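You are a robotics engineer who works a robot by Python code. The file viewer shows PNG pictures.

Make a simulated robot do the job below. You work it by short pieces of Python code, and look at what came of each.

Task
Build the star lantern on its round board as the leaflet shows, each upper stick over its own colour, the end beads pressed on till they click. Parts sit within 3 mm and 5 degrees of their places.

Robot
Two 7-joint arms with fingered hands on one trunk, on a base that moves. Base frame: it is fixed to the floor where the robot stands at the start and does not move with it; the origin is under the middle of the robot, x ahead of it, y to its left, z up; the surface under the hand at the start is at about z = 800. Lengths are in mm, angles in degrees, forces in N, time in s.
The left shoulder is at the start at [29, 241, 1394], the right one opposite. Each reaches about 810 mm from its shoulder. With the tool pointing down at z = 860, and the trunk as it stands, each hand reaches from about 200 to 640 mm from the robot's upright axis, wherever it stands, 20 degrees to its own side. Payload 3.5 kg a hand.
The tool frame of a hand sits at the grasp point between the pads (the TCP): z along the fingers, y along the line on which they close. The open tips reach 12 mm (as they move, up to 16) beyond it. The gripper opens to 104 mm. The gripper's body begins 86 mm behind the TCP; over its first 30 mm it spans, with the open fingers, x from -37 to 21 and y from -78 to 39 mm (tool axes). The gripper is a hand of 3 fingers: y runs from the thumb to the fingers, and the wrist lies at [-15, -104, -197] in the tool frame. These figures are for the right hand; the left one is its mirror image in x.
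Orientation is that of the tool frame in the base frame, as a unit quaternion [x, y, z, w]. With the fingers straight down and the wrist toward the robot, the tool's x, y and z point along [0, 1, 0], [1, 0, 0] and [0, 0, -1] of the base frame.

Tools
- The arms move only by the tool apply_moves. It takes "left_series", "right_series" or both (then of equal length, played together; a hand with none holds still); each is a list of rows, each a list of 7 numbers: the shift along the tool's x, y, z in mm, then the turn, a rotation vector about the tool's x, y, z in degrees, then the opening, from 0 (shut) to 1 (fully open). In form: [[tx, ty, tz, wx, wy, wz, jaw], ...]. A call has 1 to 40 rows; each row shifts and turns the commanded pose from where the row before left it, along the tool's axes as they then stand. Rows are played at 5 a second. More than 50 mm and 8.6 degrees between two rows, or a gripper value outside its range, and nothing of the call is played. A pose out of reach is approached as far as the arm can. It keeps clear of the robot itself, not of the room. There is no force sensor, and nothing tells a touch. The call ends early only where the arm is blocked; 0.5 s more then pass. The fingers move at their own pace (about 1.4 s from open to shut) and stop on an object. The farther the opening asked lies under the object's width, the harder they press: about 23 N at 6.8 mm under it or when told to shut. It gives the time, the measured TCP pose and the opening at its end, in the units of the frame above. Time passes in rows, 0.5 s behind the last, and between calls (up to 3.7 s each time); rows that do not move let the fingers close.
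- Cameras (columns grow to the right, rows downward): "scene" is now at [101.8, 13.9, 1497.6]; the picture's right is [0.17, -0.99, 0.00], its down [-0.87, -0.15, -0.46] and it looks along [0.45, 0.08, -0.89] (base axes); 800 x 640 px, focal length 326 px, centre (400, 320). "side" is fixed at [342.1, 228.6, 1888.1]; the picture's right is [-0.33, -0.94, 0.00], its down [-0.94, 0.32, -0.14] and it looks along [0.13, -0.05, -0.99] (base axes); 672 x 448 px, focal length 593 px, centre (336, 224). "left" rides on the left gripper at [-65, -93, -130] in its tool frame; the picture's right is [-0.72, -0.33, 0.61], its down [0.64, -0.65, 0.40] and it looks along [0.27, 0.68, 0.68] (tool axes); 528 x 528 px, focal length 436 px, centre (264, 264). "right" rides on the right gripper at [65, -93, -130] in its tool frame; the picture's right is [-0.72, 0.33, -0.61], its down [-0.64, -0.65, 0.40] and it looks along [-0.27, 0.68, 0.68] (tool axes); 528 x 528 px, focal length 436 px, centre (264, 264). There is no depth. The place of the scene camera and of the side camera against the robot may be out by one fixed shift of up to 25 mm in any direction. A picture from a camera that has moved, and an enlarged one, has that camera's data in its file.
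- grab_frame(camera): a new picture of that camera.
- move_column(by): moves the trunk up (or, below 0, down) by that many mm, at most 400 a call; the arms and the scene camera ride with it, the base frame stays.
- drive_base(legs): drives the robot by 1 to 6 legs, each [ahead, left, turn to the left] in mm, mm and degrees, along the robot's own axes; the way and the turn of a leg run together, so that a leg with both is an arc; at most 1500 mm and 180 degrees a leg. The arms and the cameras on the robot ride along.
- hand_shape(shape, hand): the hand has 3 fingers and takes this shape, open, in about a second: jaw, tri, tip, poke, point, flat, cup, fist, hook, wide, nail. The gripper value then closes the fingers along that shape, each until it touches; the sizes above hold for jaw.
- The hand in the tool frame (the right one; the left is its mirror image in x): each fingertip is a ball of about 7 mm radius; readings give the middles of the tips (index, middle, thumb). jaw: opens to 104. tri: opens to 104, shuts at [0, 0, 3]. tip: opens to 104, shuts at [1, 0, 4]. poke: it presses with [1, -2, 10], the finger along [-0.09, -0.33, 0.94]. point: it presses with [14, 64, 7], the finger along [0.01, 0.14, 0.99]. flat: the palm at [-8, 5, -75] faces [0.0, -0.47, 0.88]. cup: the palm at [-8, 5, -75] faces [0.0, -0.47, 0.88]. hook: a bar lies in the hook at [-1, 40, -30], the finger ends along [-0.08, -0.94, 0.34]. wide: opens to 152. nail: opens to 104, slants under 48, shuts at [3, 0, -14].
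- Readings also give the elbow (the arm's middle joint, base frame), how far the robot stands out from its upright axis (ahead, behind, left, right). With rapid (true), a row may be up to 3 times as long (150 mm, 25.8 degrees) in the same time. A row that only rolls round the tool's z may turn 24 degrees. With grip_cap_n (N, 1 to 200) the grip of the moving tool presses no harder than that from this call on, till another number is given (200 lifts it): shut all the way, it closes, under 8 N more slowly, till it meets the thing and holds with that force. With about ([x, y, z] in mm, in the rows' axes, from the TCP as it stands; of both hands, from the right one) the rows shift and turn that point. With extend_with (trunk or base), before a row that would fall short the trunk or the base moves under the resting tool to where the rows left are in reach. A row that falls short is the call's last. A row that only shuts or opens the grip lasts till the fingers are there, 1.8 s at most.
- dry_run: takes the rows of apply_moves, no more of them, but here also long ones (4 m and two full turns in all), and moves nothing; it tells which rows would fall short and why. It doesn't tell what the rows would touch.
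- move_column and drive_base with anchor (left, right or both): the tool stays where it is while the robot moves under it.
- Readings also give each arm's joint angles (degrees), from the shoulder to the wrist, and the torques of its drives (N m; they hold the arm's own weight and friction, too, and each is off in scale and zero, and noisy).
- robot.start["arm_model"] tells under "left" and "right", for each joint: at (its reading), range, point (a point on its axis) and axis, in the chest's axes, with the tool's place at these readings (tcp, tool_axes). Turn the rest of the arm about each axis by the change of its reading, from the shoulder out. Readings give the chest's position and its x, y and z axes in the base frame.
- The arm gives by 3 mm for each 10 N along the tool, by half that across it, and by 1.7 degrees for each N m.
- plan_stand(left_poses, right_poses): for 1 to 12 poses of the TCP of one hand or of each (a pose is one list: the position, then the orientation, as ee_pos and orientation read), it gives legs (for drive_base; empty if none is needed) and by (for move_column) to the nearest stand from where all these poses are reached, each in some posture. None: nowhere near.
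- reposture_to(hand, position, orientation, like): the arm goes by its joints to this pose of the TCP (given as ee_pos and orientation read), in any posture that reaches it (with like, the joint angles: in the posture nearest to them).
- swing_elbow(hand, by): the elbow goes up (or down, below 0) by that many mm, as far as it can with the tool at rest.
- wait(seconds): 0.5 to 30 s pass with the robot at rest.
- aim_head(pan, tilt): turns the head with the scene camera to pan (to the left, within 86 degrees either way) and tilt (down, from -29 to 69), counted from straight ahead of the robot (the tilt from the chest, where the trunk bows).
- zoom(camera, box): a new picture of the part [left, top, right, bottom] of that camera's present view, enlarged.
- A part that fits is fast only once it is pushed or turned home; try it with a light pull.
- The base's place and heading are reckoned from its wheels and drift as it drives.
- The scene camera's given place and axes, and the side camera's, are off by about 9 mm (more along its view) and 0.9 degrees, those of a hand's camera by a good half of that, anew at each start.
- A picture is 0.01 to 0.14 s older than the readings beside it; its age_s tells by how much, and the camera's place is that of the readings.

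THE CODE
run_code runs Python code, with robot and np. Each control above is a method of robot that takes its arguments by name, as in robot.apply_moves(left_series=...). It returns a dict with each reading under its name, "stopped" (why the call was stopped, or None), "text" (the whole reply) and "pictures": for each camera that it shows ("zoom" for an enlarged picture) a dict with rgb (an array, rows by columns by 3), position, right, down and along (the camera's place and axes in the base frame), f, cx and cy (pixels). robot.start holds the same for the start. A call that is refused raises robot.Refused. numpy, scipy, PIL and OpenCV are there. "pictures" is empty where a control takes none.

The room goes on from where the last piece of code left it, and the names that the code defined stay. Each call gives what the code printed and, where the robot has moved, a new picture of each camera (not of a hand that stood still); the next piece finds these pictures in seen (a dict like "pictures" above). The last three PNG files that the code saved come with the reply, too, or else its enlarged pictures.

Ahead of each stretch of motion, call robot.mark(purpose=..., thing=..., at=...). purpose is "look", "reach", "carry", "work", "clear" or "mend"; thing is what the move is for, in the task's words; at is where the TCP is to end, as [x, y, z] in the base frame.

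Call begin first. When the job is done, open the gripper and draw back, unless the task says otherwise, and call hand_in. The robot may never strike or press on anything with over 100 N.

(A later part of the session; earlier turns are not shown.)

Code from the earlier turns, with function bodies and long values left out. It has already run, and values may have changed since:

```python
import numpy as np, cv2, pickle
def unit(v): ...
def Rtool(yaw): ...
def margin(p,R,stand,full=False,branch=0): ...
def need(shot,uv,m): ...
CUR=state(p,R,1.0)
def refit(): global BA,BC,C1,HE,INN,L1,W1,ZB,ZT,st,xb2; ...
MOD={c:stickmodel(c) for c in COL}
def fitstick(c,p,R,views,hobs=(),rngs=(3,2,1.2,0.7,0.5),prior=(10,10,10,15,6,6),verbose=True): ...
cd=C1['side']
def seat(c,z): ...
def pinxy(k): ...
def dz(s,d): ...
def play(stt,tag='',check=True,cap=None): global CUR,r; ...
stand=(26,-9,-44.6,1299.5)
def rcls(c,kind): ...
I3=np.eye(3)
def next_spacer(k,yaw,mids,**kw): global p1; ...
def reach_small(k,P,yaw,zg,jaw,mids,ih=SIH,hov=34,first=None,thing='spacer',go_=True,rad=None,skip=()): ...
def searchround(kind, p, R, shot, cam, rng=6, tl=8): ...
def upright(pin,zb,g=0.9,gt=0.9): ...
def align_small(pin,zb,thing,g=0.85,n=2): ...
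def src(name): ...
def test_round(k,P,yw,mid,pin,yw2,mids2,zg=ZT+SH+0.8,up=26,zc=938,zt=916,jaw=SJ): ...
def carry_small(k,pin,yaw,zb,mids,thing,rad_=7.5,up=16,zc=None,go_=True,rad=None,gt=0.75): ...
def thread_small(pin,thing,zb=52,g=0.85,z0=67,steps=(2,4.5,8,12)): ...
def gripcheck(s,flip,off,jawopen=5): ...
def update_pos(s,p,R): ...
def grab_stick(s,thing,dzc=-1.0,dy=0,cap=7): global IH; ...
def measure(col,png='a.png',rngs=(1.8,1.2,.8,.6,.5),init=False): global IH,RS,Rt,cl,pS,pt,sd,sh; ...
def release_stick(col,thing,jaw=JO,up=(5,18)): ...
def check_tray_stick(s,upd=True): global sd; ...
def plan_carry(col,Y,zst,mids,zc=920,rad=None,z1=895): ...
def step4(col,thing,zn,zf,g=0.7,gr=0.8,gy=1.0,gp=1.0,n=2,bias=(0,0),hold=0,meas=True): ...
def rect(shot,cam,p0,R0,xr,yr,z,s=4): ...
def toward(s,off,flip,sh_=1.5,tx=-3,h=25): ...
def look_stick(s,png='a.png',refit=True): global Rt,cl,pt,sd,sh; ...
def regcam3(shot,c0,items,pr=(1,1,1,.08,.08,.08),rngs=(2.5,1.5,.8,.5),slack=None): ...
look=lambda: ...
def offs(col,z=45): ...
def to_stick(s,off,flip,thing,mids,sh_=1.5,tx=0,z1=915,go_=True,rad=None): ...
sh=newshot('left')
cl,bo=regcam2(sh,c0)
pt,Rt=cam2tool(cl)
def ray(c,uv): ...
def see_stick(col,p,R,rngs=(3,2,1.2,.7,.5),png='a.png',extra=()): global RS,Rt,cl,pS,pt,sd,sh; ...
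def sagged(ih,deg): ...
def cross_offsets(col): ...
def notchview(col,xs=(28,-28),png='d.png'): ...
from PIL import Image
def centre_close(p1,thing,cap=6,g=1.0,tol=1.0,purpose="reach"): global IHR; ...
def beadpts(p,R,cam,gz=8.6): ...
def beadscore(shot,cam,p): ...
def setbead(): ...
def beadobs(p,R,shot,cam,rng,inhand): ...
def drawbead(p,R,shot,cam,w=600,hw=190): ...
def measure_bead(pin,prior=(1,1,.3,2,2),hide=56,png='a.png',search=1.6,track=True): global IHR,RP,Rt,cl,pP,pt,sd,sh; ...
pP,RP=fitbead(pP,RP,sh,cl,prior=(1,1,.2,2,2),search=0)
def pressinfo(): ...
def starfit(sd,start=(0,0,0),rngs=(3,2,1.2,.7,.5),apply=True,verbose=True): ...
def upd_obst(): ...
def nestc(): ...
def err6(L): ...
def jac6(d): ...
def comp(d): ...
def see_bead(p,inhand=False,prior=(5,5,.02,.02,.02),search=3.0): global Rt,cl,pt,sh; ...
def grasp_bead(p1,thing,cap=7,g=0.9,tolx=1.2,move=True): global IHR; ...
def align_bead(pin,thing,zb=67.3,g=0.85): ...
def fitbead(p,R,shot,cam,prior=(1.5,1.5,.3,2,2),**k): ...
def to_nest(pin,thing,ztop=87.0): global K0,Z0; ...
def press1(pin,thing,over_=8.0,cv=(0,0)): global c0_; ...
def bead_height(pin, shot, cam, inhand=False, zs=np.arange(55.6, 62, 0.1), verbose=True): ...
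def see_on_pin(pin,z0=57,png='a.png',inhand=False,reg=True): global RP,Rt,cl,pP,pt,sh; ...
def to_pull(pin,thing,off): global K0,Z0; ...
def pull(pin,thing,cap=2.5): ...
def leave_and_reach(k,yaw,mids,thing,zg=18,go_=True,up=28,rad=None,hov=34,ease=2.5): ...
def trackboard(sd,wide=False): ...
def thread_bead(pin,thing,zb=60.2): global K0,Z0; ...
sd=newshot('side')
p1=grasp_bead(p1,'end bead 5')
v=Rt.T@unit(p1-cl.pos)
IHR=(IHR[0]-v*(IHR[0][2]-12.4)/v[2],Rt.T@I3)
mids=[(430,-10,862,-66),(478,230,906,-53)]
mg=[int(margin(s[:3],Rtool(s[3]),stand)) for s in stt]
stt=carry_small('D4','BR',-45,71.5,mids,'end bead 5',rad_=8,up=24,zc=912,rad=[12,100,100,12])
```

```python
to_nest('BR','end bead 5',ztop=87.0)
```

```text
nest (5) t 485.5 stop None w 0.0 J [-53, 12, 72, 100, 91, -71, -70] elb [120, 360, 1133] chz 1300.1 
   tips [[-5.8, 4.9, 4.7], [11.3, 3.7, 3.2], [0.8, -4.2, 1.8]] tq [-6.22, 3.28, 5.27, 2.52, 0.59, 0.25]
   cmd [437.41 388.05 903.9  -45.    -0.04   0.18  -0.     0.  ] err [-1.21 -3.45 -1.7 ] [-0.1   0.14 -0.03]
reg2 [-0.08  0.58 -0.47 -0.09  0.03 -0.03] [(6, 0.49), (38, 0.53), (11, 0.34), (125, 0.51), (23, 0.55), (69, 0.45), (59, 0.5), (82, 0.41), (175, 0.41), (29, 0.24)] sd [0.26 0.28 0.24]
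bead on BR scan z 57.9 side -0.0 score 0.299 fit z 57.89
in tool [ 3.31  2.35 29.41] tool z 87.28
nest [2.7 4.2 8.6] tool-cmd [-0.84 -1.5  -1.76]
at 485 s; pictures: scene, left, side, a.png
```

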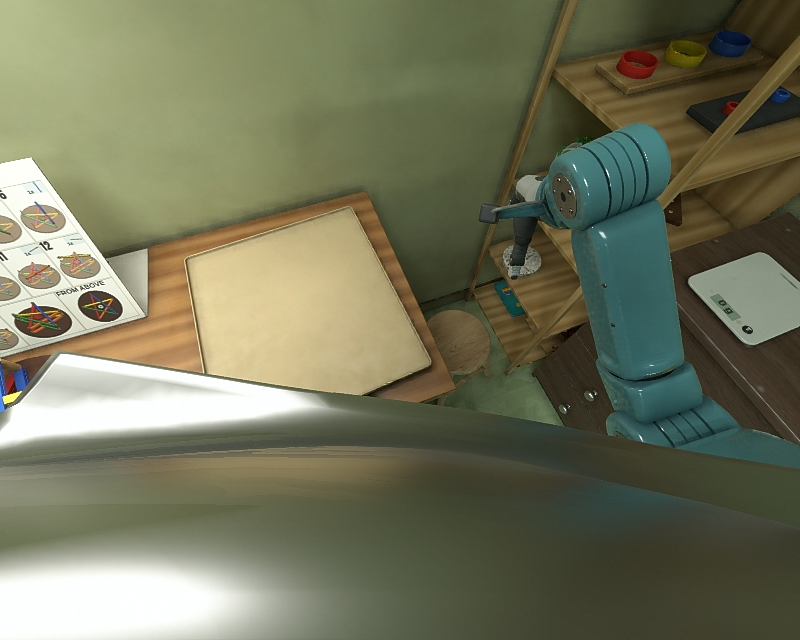

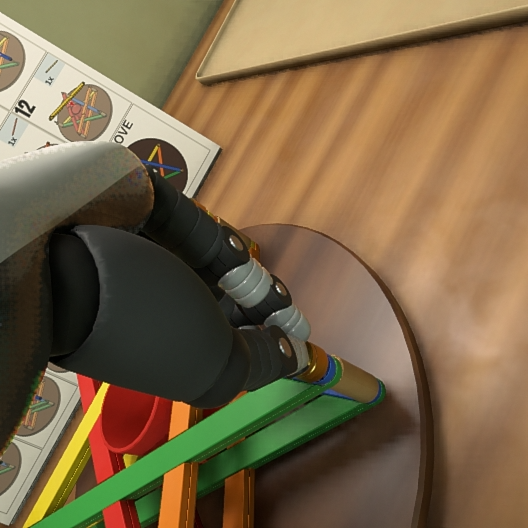

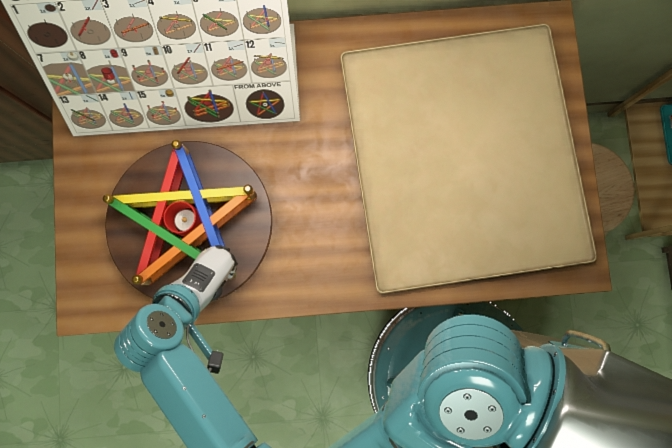

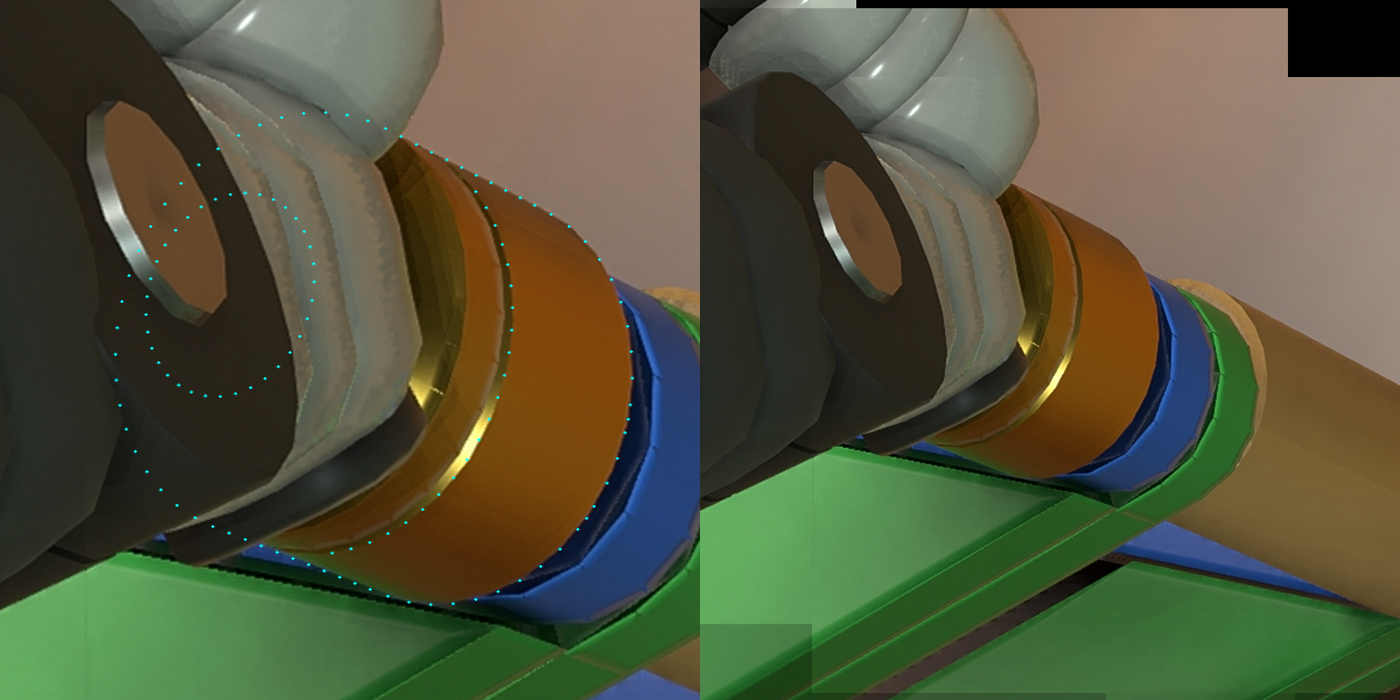

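```python
F=press1('BR','end bead 5',over_=9.5,cv=(0.04,0.06))
```

```text
press (4) t 486.8 stop None w 0.0 J [-52, 12, 71, 98, 90, -70, -71] elb [120, 358, 1125] chz 1301.1 
   tips [[-6.5, 4.7, 3.8], [10.8, -0.8, 1.4], [0.2, -2.3, 2.4]] tq [-5.17, 2.2, 1.5, 0.43, -0.79, 0.42]
   cmd [437.79 388.95 889.92 -45.    -0.04   0.18  -0.     0.  ] err [-1.99 -1.95  4.68] [-0.18  0.35 -0.18]
F [-2.8  0.1 15.1] tool z 79.68 w 0.0 [[-6.5, 4.7, 3.8], [10.8, -0.8, 1.4], [0.2, -2.3, 2.4]]
board vs sticks baseline [0.25 0.   0.05]
reg2 [-0.69  0.05  0.41 -0.07  0.02 -0.03] [(5, 1.0), (41, 0.66), (20, 0.28), (133, 0.58), (26, 0.56), (72, 0.35), (59, 0.52), (78, 0.2), (163, 0.47), (23, 0.24)] sd [0.25 0.27 0.22]
bead on BR scan z 56.7 side 0.1 score 0.167 fit z 56.39
in tool [ 2.26  2.68 22.87] tool z 79.24
tool-cmd [-0.79 -1.54  4.18]
at 487 s; pictures: scene, left, side, a.png
```

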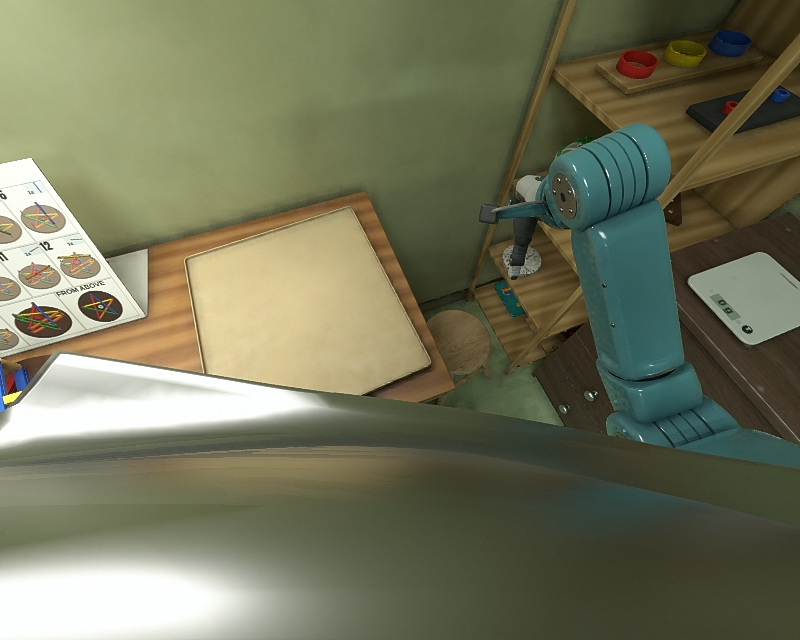

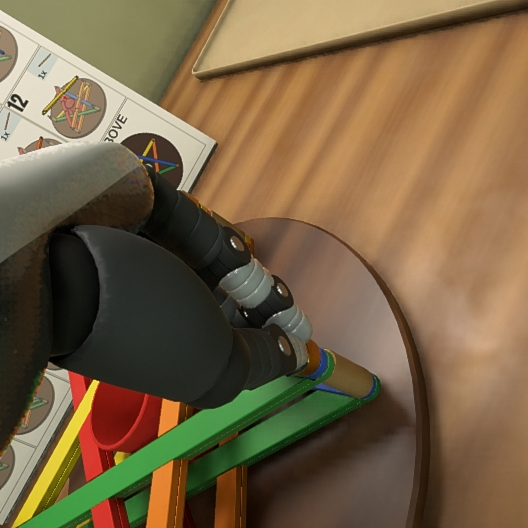

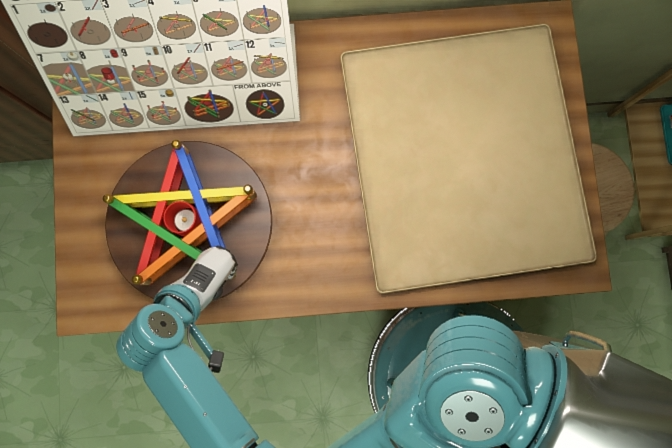

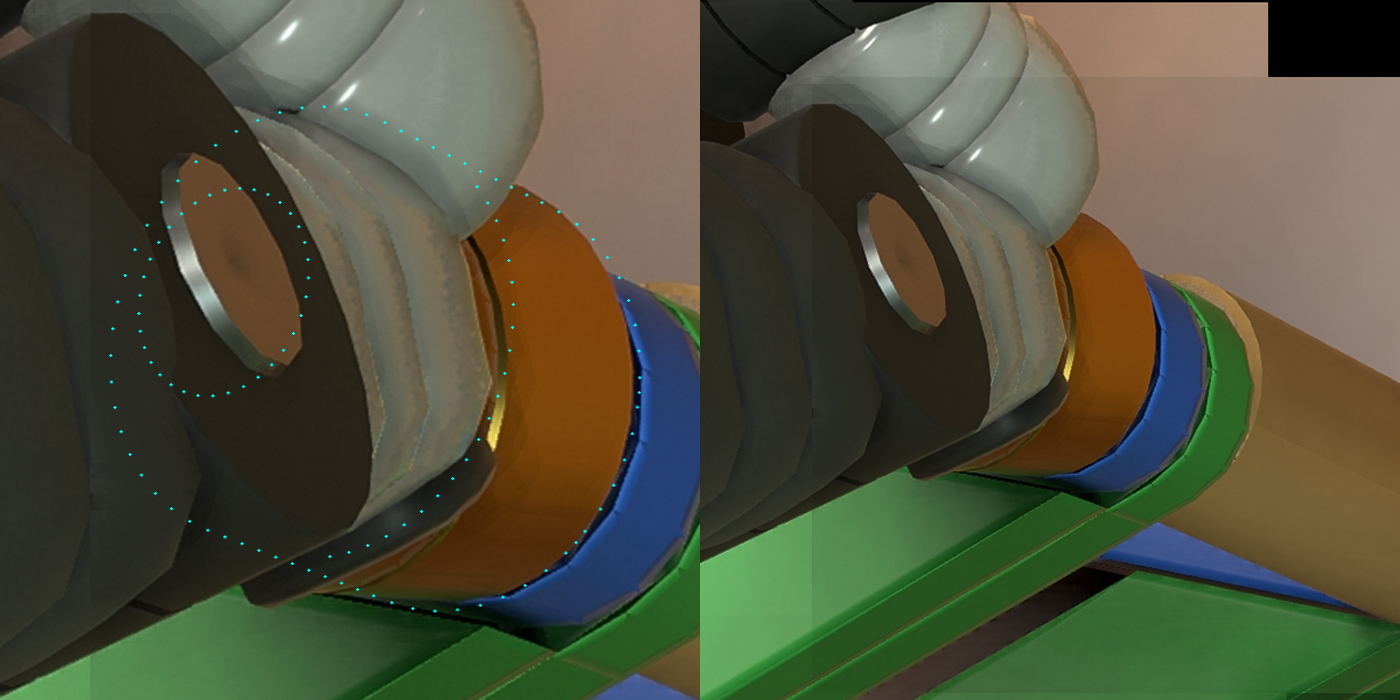

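```python
to_pull('BR','end bead 5',np.array([-1.0,-0.6,-2.6]))
d=Rt.T@(pP-pt)
if pP[2]-ZB<57.35 and np.linalg.norm(d[:2]-[1.5,1.2])<3: pull('BR','end bead 5',cap=2.2)
```

```text
to pull (5) t 488.9 stop None w 24.7 J [-51, 12, 70, 97, 90, -70, -72] elb [120, 359, 1124] chz 1300.4 
   tips [[-5.4, 18.2, 2.9], [11.1, 17.8, 3.4], [0.4, -19.9, 2.2]] tq [-5.7, 3.93, 4.8, 2.4, 0.5, 0.37]
   cmd [439.73 387.61 887.05 -45.    -0.04   0.18  -0.     0.23] err [-1.93 -0.61 -2.15] [-0.1   0.14 -0.18]
reg2 [-0.89 -0.05  0.25 -0.04  0.11  0.03] [(5, 0.38), (26, 0.59), (15, 0.51), (96, 0.52), (18, 0.39), (64, 0.42), (31, 0.48), (49, 0.22), (104, 0.32), (29, 0.65)] sd [0.25 0.28 0.27]
bead on BR scan z 57.1 side -0.5 score 0.23 fit z 57.21
in tool [ 1.53  1.38 12.5 ] tool z 69.7
tool-cmd [-1.08 -0.05 -2.5 ]
pinch (2) t 490.4 stop None w 8.1 J [-51, 12, 70, 97, 90, -70, -72] elb [120, 359, 1124] chz 1300.4 
   tips [[-5.8, 12.4, 4.1], [11.1, 13.2, 3.9], [0.6, -11.9, 3.2]] tq [-6.08, 3.33, 5.18, 2.55, 0.58, 0.33]
   cmd [439.73 387.61 887.05 -45.    -0.04   0.18  -0.     0.  ] err [-1.83 -0.71 -2.15] [-0.1   0.14 -0.18]
F [ 0.6 -0.4 -1.2] tool z 69.7 w 8.1 [[-5.8, 12.4, 4.1], [11.1, 13.2, 3.9], [0.6, -11.9, 3.2]]
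light pull (2) t 491.2 stop None w 8.2 J [-52, 12, 71, 97, 90, -70, -71] elb [121, 362, 1129] chz 1300.4 
   tips [[-7.3, 12.5, 3.8], [11.3, 12.1, 3.8], [-0.9, -13.4, 3.1]] tq [-6.46, 3.31, 5.4, 2.74, 0.66, 0.14]
   cmd [439.73 387.61 891.25 -45.    -0.04   0.18  -0.     0.  ] err [-1.33 -1.41 -2.35] [-0.1   0.14 -0.18]
F [ 1.6 -0.4 -2.8] tool z 73.7 w 8.2 [[-7.3, 12.5, 3.8], [11.3, 12.1, 3.8], [-0.9, -13.4, 3.1]]
force on hand [ 1.05 -0.01 -1.56] sd [0.62 0.54 1.1 ] res [-0.03  0.07 -0.03  0.07 -0.   -0.02 -0.02]
board vs sticks baseline [ 0.34 -0.27  0.19]
reg2 [-0.46  0.84  0.5  -0.08  0.1   0.05] [(14, 0.51), (38, 0.58), (17, 0.48), (120, 0.52), (21, 0.52), (69, 0.36), (36, 0.41), (67, 0.28), (125, 0.39), (21, 0.44)] sd [0.25 0.28 0.26]
bead on BR scan z 61.2 side -0.5 score 0.231 fit z 61.25
in tool [ 1.78  1.07 12.5 ] tool z 73.74
at 491 s; pictures: scene, left, side, a.png
```

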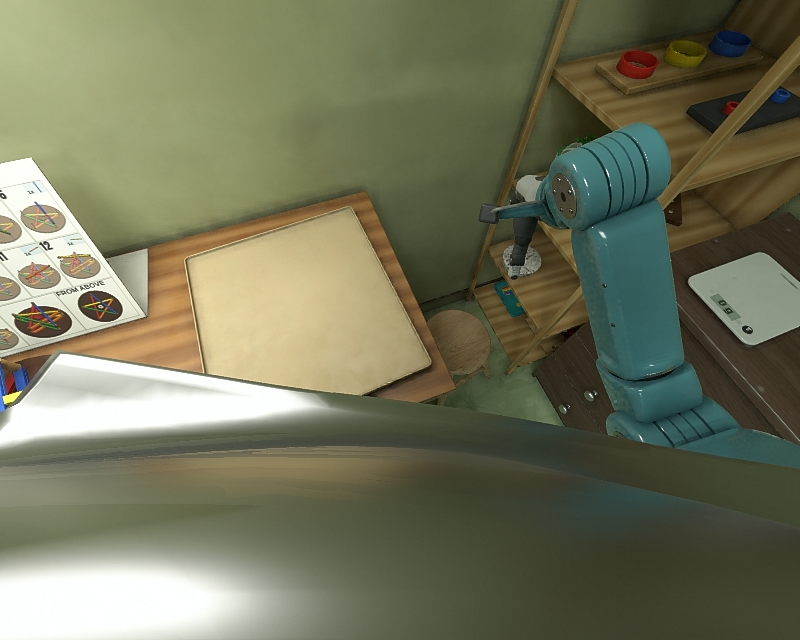

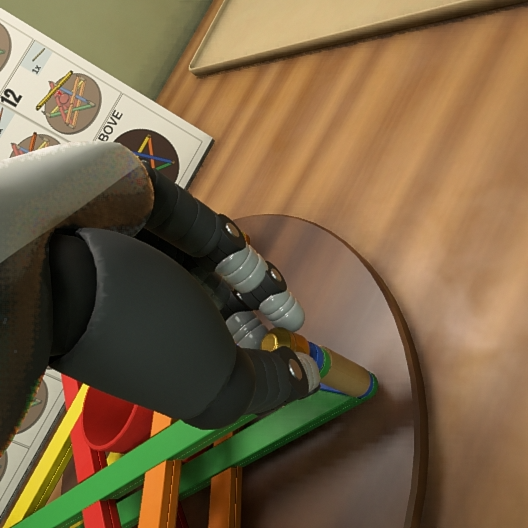

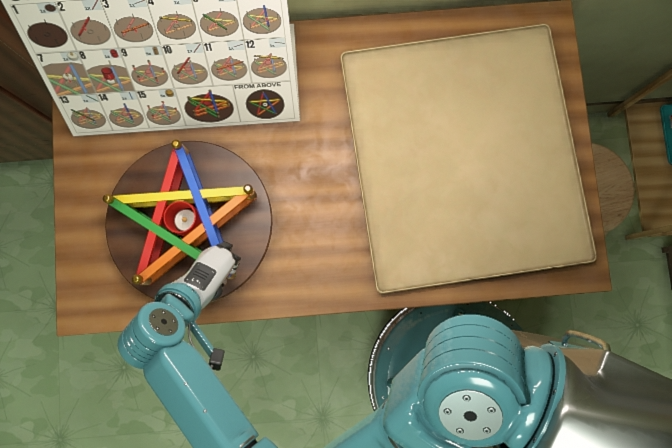

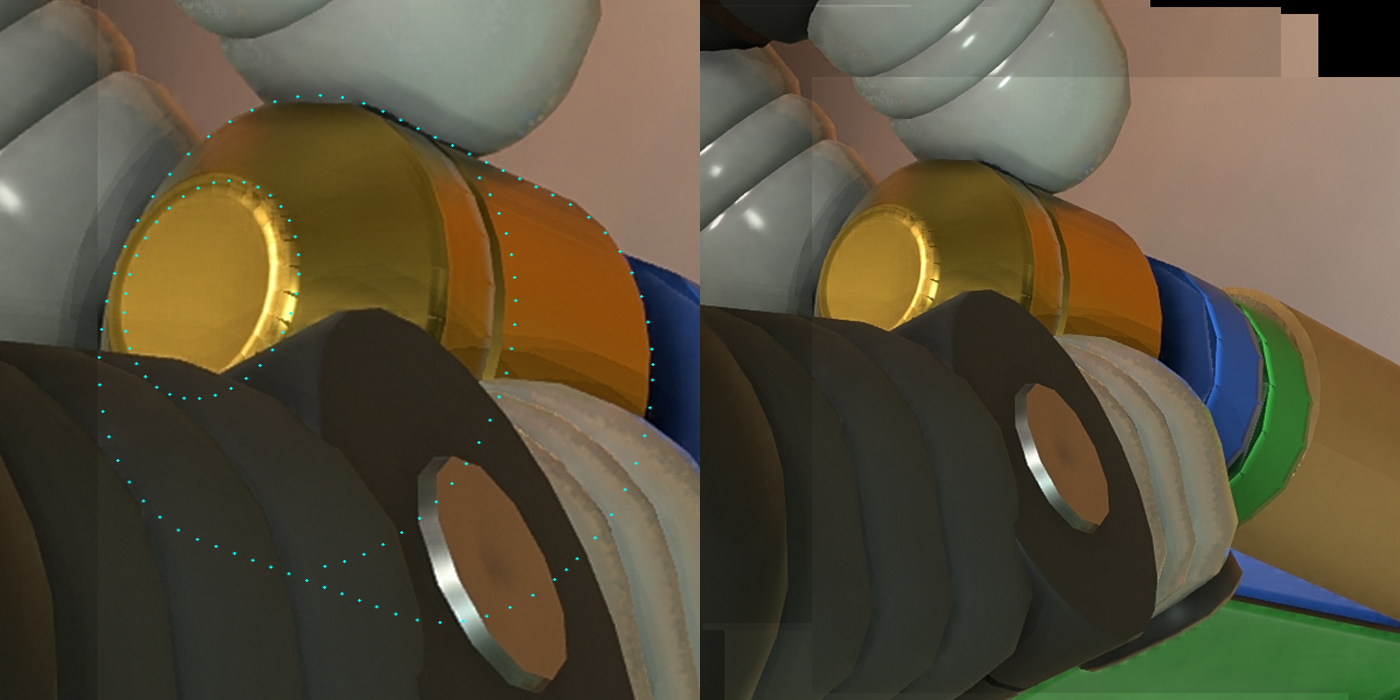

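```python
IHR=(Rt.T@(pP-pt),Rt.T@I3); c=CUR.copy(); t=dz(c,21)
robot.mark(purpose="mend",thing='end bead 5',at=list(t[:3])); play([c,dz(c,3),dz(c,8),dz(c,16),t],'lift clear',check=False,cap=7)
measure_bead('BR',search=2.0,prior=(1.5,1.5,.3,5,5),hide=62)
for c_ in 'BG':
    p_,R_=seat(c_,ZB+45); p1_,R1_,E=fitstick(c_,p_,R_,[(sh,cl),(sd,cd)],rngs=(2,1.2,.7,.5),prior=(3,3,3,1,1,1),verbose=False)
    print(c_,[len(e[0]) for e in E],{k:(R_.T@(p1_+R1_@h-p_-R_@h)).round(2) for k,h in MOD[c_]['holes'].items()},[ (p_+R_@h).round(0) for h in MOD[c_]['holes'].values()])
c=cl.proj(np.r_[pinxy('BR'),ZB+52]); need(sh,c,250); Image.fromarray(sh.crop(c,230,2.0)).save('b.png')
```

```text
lift clear (5) t 492.6 stop None w 7.9 J [-53, 12, 73, 100, 91, -71, -69] elb [115, 366, 1136] chz 1300.4 
   tips [[-6.1, 12.2, 3.7], [11.3, 12.1, 3.8], [-0.4, -11.5, 2.1]] tq [-6.45, 3.75, 5.44, 2.61, 0.64, 0.2]
   cmd [439.73 387.61 912.25 -45.    -0.04   0.18  -0.     0.  ] err [-0.73 -0.71 -1.15] [-0.1   0.14 -0.18]
board vs sticks baseline [ 0.33 -0.27  0.19]
reg2 [ 0.03  0.85  0.43 -0.06  0.08  0.11] [(4, 0.18), (10, 0.75), (42, 0.51), (11, 0.34), (137, 0.59), (24, 0.46), (67, 0.47), (40, 0.45), (69, 0.27), (150, 0.2), (41, 0.43)] sd [0.27 0.24 0.27]
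bead fit [(35, 0.08), (7, -0.23), (6, -0.04)] mad 0.38 x [ 1.04 -0.04 -0.03 -1.63  1.87] sd [0.24 0.08 0.28 0.54 0.69]
in hand [ 2.1   1.81 12.53] tool-cmd [ 0.04 -1.04 -3.04] | bottom err [ 1.91 -0.43] z 81.83 axis [1.84 1.68]
B [40, 159] {-1: array([-0.11, -0.13, -0.09]), 1: array([-0.32, -1.08,  9.78])} [array([441., 387., 870.]), array([678., 396., 870.])]
G [155, 141] {-1: array([ 0.12, -1.04,  0.94]), 1: array([ 0.1 , -0.27,  0.09])} [array([628., 534., 870.]), array([441., 387., 865.])]
at 493 s; pictures: scene, left, side, a.png, b.png
```

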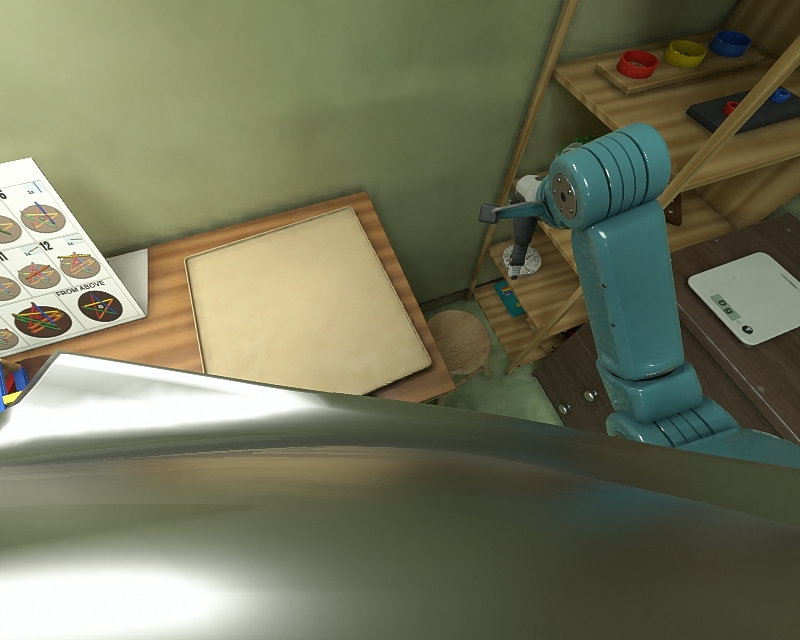

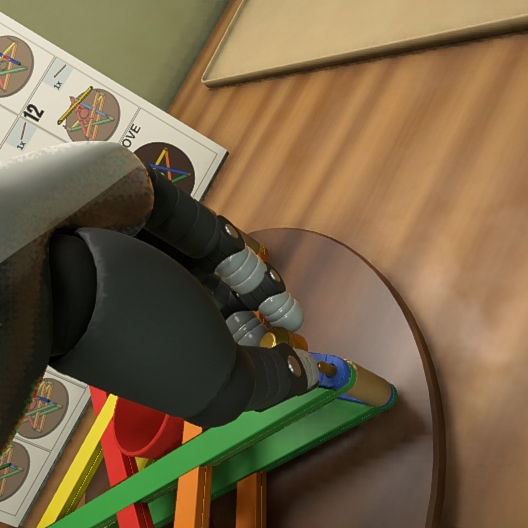

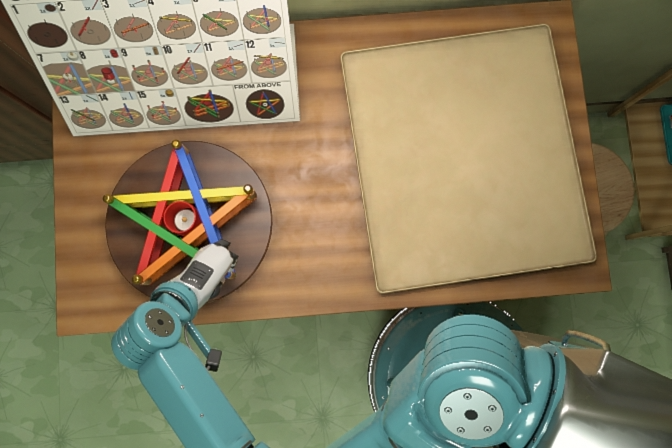

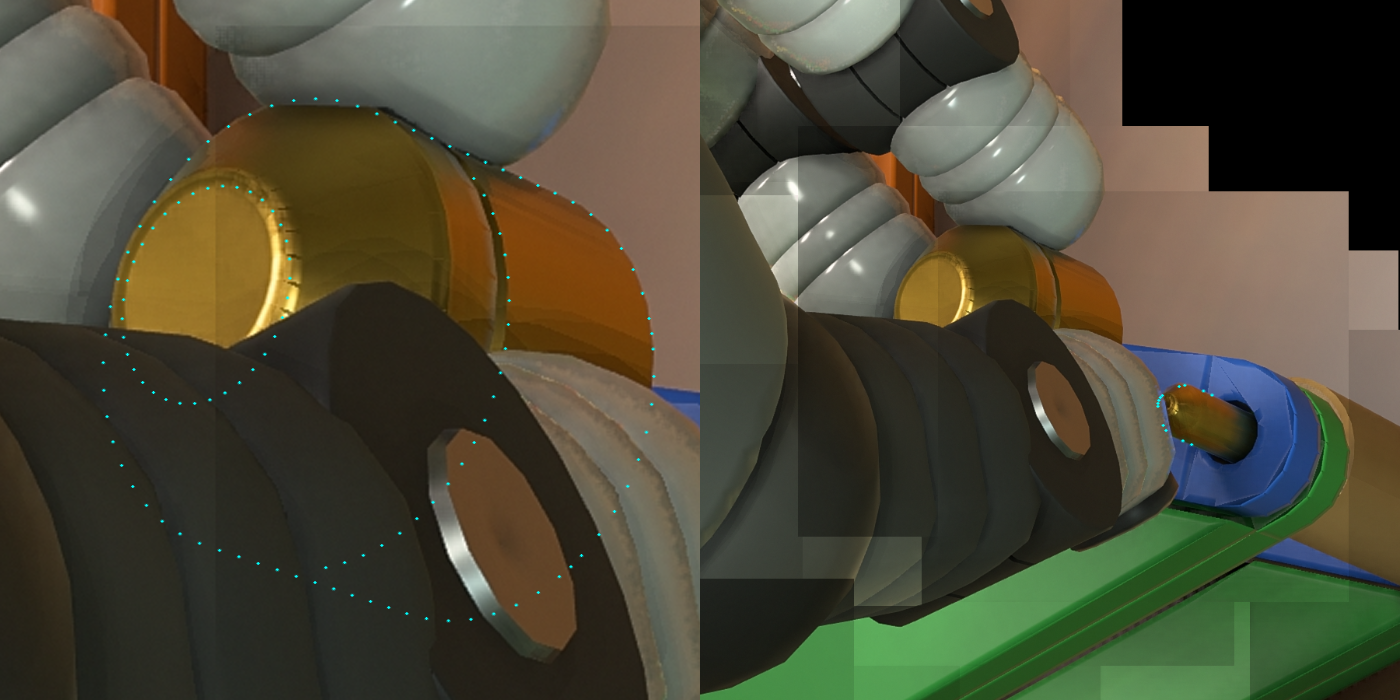

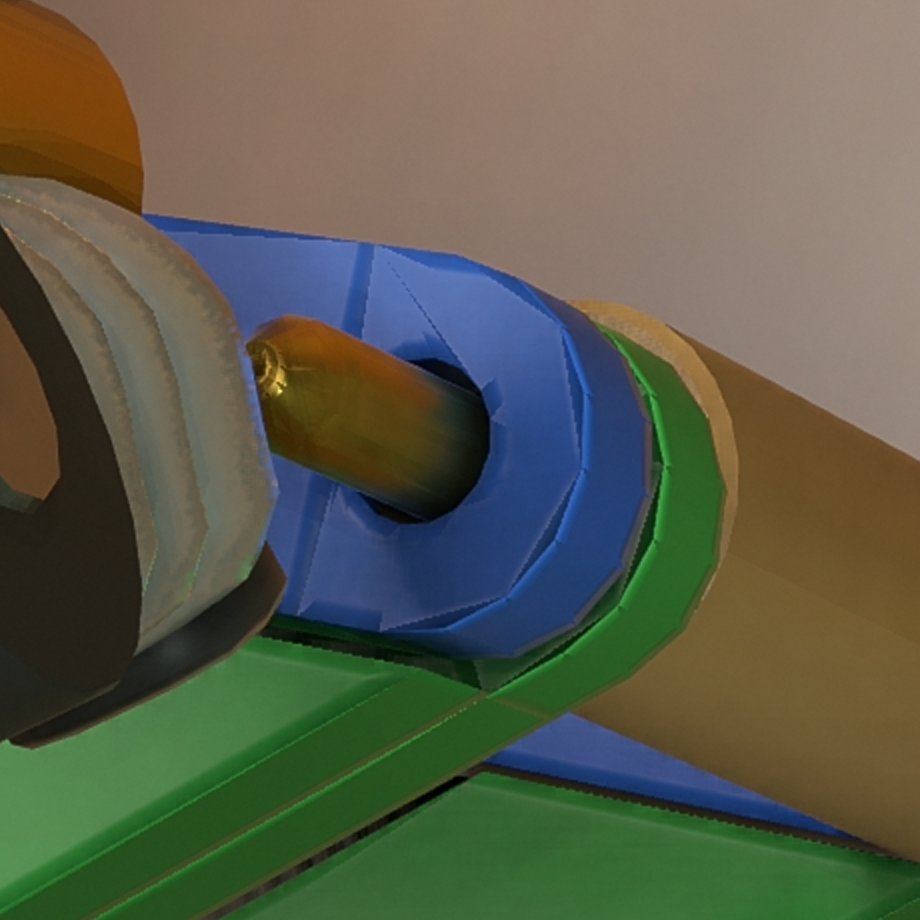

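```python
t=upright('BR',67.6,0.6,gt=0); robot.mark(purpose="mend",thing='end bead 5',at=list(t[:3])); c=CUR.copy()
play([c+(t-c)*f for f in (.4,.8,1)],'over pin',check=False); measure_bead('BR',track=False)
if np.linalg.norm(pP[:2]-pinxy('BR'))<1.3: F=thread_bead('BR','end bead 5',zb=60.2)
```

```text
over pin (3) t 493.7 stop None w 7.9 J [-52, 12, 72, 98, 90, -71, -71] elb [117, 361, 1129] chz 1300.4 
   tips [[-6.1, 12.2, 3.7], [11.3, 12.1, 3.8], [-0.4, -11.5, 2.1]] tq [-6.19, 3.37, 5.21, 2.77, 0.6, 0.27]
   cmd [438.59 387.87 898.02 -45.    -0.04   0.18  -0.     0.  ] err [-1.89 -1.17 -2.52] [-0.1   0.14 -0.18]
reg2 [-0.32  0.6  -0.34 -0.07  0.08  0.05] [(7, 0.3), (37, 0.58), (20, 0.46), (116, 0.44), (25, 0.56), (64, 0.36), (30, 0.26), (74, 0.32), (141, 0.41), (26, 0.41)] sd [0.26 0.28 0.26]
bead fit [(36, 0.07), (4, 0.03), (6, -0.05)] mad 0.35 x [ 0.06 -0.04 -0.04  0.14  0.25] sd [0.23 0.08 0.27 0.56 0.64]
in hand [ 2.09  1.83 12.57] tool-cmd [-1.44 -0.5  -3.32] | bottom err [-0.72  0.36] z 67.28 axis [2.18 1.49]
thread (3) t 494.6 stop None w 8.3 J [-52, 12, 71, 97, 90, -70, -71] elb [119, 359, 1126] chz 1300.4 
   tips [[-6.1, 12.2, 3.7], [11.3, 12.1, 3.8], [0.3, -11.7, 3.6]] tq [-6.04, 3.37, 4.97, 2.38, 0.49, 0.17]
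   cmd [439.16 387.58 890.94 -45.    -0.04   0.18  -0.     0.  ] err [-2.36 -0.68 -2.64] [-0.16 -0.01 -0.18]
F [ 0.1 -0.1  1.2] tool z 72.64 w 8.3 [[-6.1, 12.2, 3.7], [11.3, 12.1, 3.8], [0.3, -11.7, 3.6]]
reg2 [-0.46 -0.28 -0.47 -0.05  0.02  0.1 ] [(15, 0.44), (41, 0.36), (17, 0.5), (109, 0.44), (21, 0.42), (69, 0.37), (38, 0.29), (68, 0.22), (123, 0.49), (19, 0.43)] sd [0.25 0.28 0.26]
bead fit [(37, -0.01), (8, -0.45), (8, -0.12)] mad 0.27 x [-0.03  0.05 -0.07  0.42 -1.05] sd [0.35 0.11 0.41 0.53 0.58]
in hand [ 2.27  1.85 12.64] tool-cmd [-1.73 -0.33 -2.69] | bottom err [-0.29  0.33] z 60.76 axis [1.13 1.18]
at 495 s; pictures: scene, left, side, a.png
```

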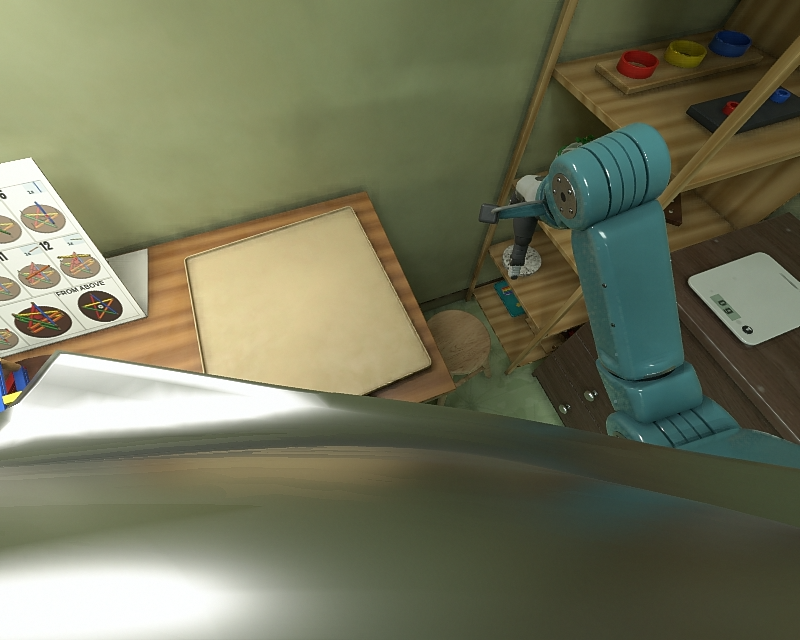

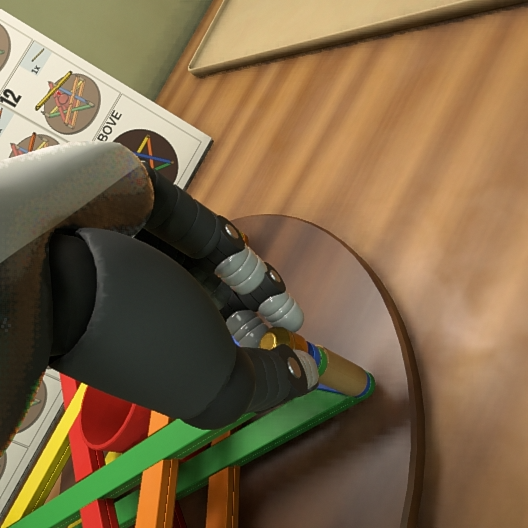

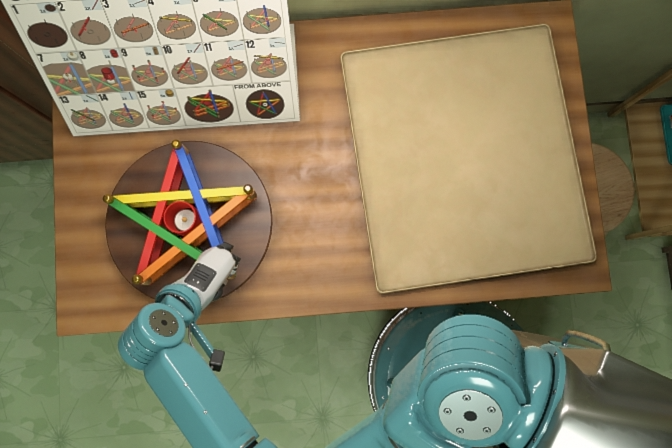

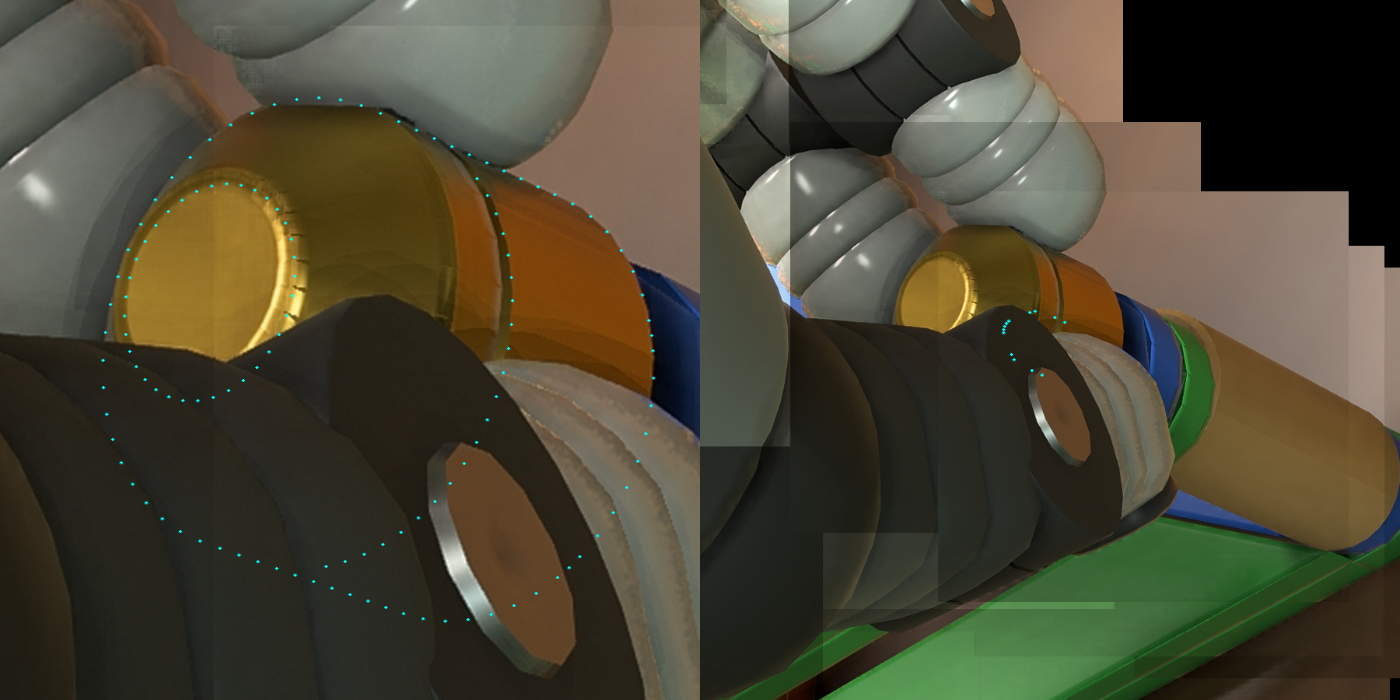

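```python
to_nest('BR','end bead 5',ztop=86.0)
```

```text
nest (5) t 498.1 stop None w 0.0 J [-53, 12, 72, 99, 90, -71, -70] elb [117, 361, 1131] chz 1300.4 
   tips [[-5.0, 1.9, 4.0], [11.0, 4.1, 3.2], [1.1, -6.2, 3.1]] tq [-6.15, 3.14, 5.24, 2.6, 0.6, 0.26]
   cmd [438.3  387.99 903.05 -45.    -0.04   0.18  -0.     0.  ] err [-1.2  -1.69 -1.75] [-0.1   0.14 -0.18]
reg2 [ 0.01  1.06 -0.23 -0.05  0.08  0.01] [(5, 1.07), (56, 0.6), (20, 0.33), (133, 0.7), (23, 0.53), (70, 0.38), (64, 0.54), (83, 0.43), (177, 0.43), (28, 0.35)] sd [0.26 0.27 0.22]
bead on BR scan z 58.2 side 0.4 score 0.284 fit z 58.05
in tool [ 2.03  3.12 27.5 ] tool z 85.54
nest [3.2 1.7 8.2] tool-cmd [-1.42 -0.29 -2.65]
at 507 s; pictures: scene, left, side, a.png
```

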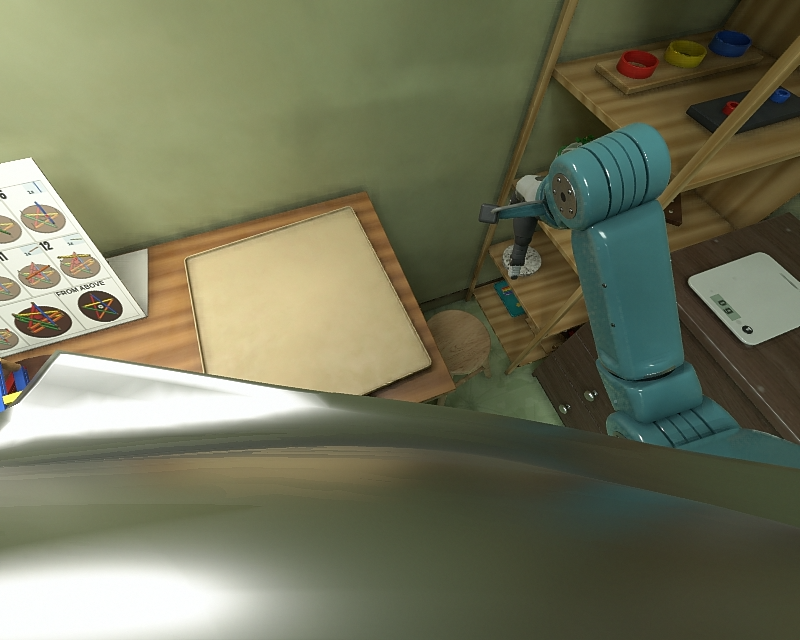

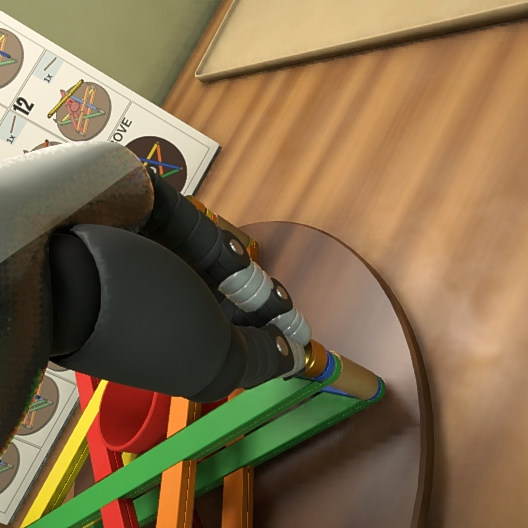

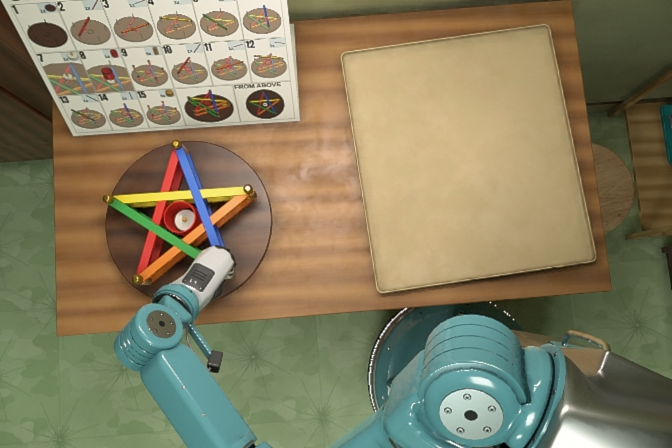

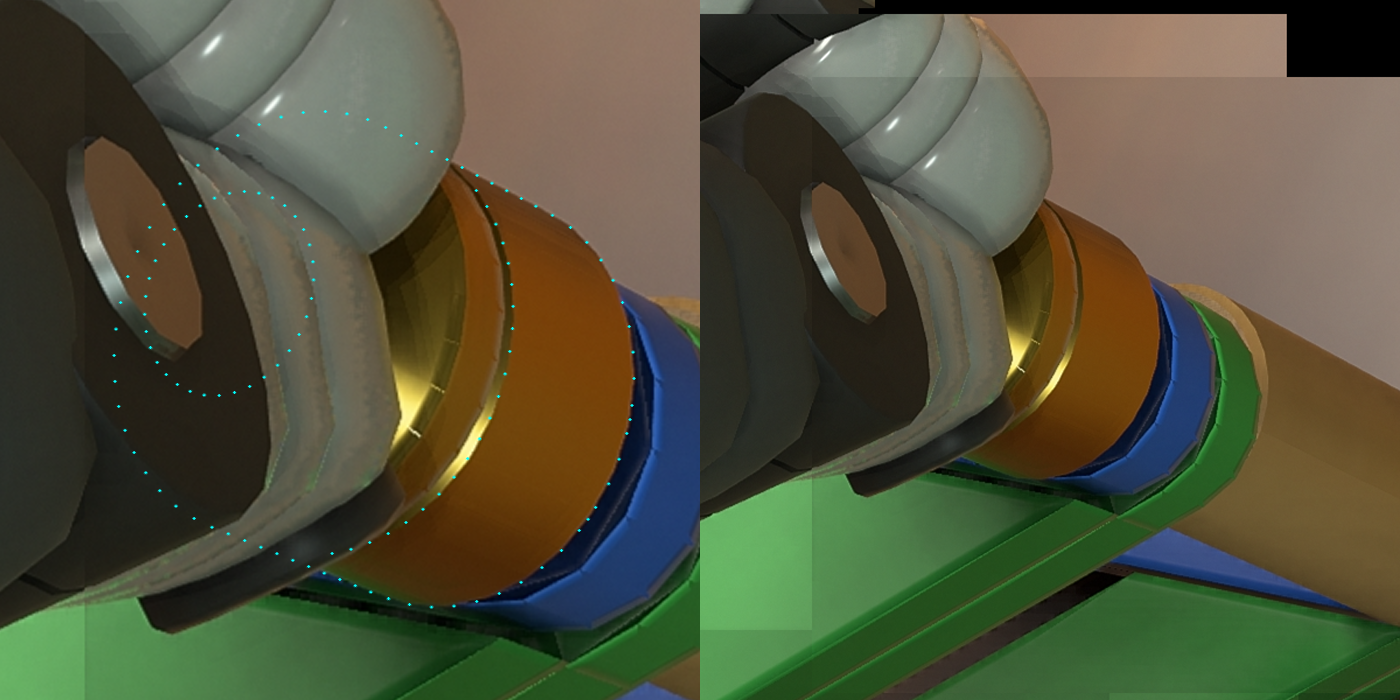

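```python
F=press1('BR','end bead 5',over_=10.5,cv=(0.0,0.05))
```

```text
press (4) t 508.8 stop None w 0.0 J [-52, 12, 72, 98, 90, -70, -71] elb [117, 361, 1128] chz 1301.4 
   tips [[-5.8, 3.3, 3.9], [11.3, 1.4, 1.6], [0.7, -4.2, 2.6]] tq [-5.69, 0.28, -1.31, -0.26, -1.36, -1.06]
   cmd [438.21 388.5  889.8  -45.    -0.04   0.18  -0.     0.  ] err [-0.21 -2.    7.2 ] [-0.42  0.63 -0.03]
F [ 2.3  2.3 20. ] tool z 81.24 w 0.0 [[-5.8, 3.3, 3.9], [11.3, 1.4, 1.6], [0.7, -4.2, 2.6]]
board vs sticks baseline [ 0.33 -0.26  0.18]
reg2 [-0.36  0.95 -0.37 -0.06  0.05  0.02] [(6, 0.56), (52, 0.63), (15, 0.36), (120, 0.5), (26, 0.65), (72, 0.36), (61, 0.63), (80, 0.5), (168, 0.46), (25, 0.38)] sd [0.25 0.28 0.23]
bead on BR scan z 57.2 side -0.0 score 0.265 fit z 57.16
in tool [ 1.4   0.8  24.41] tool z 81.54
tool-cmd [ 0.59 -1.69  6.59]
at 509 s; pictures: scene, left, side, a.png
```

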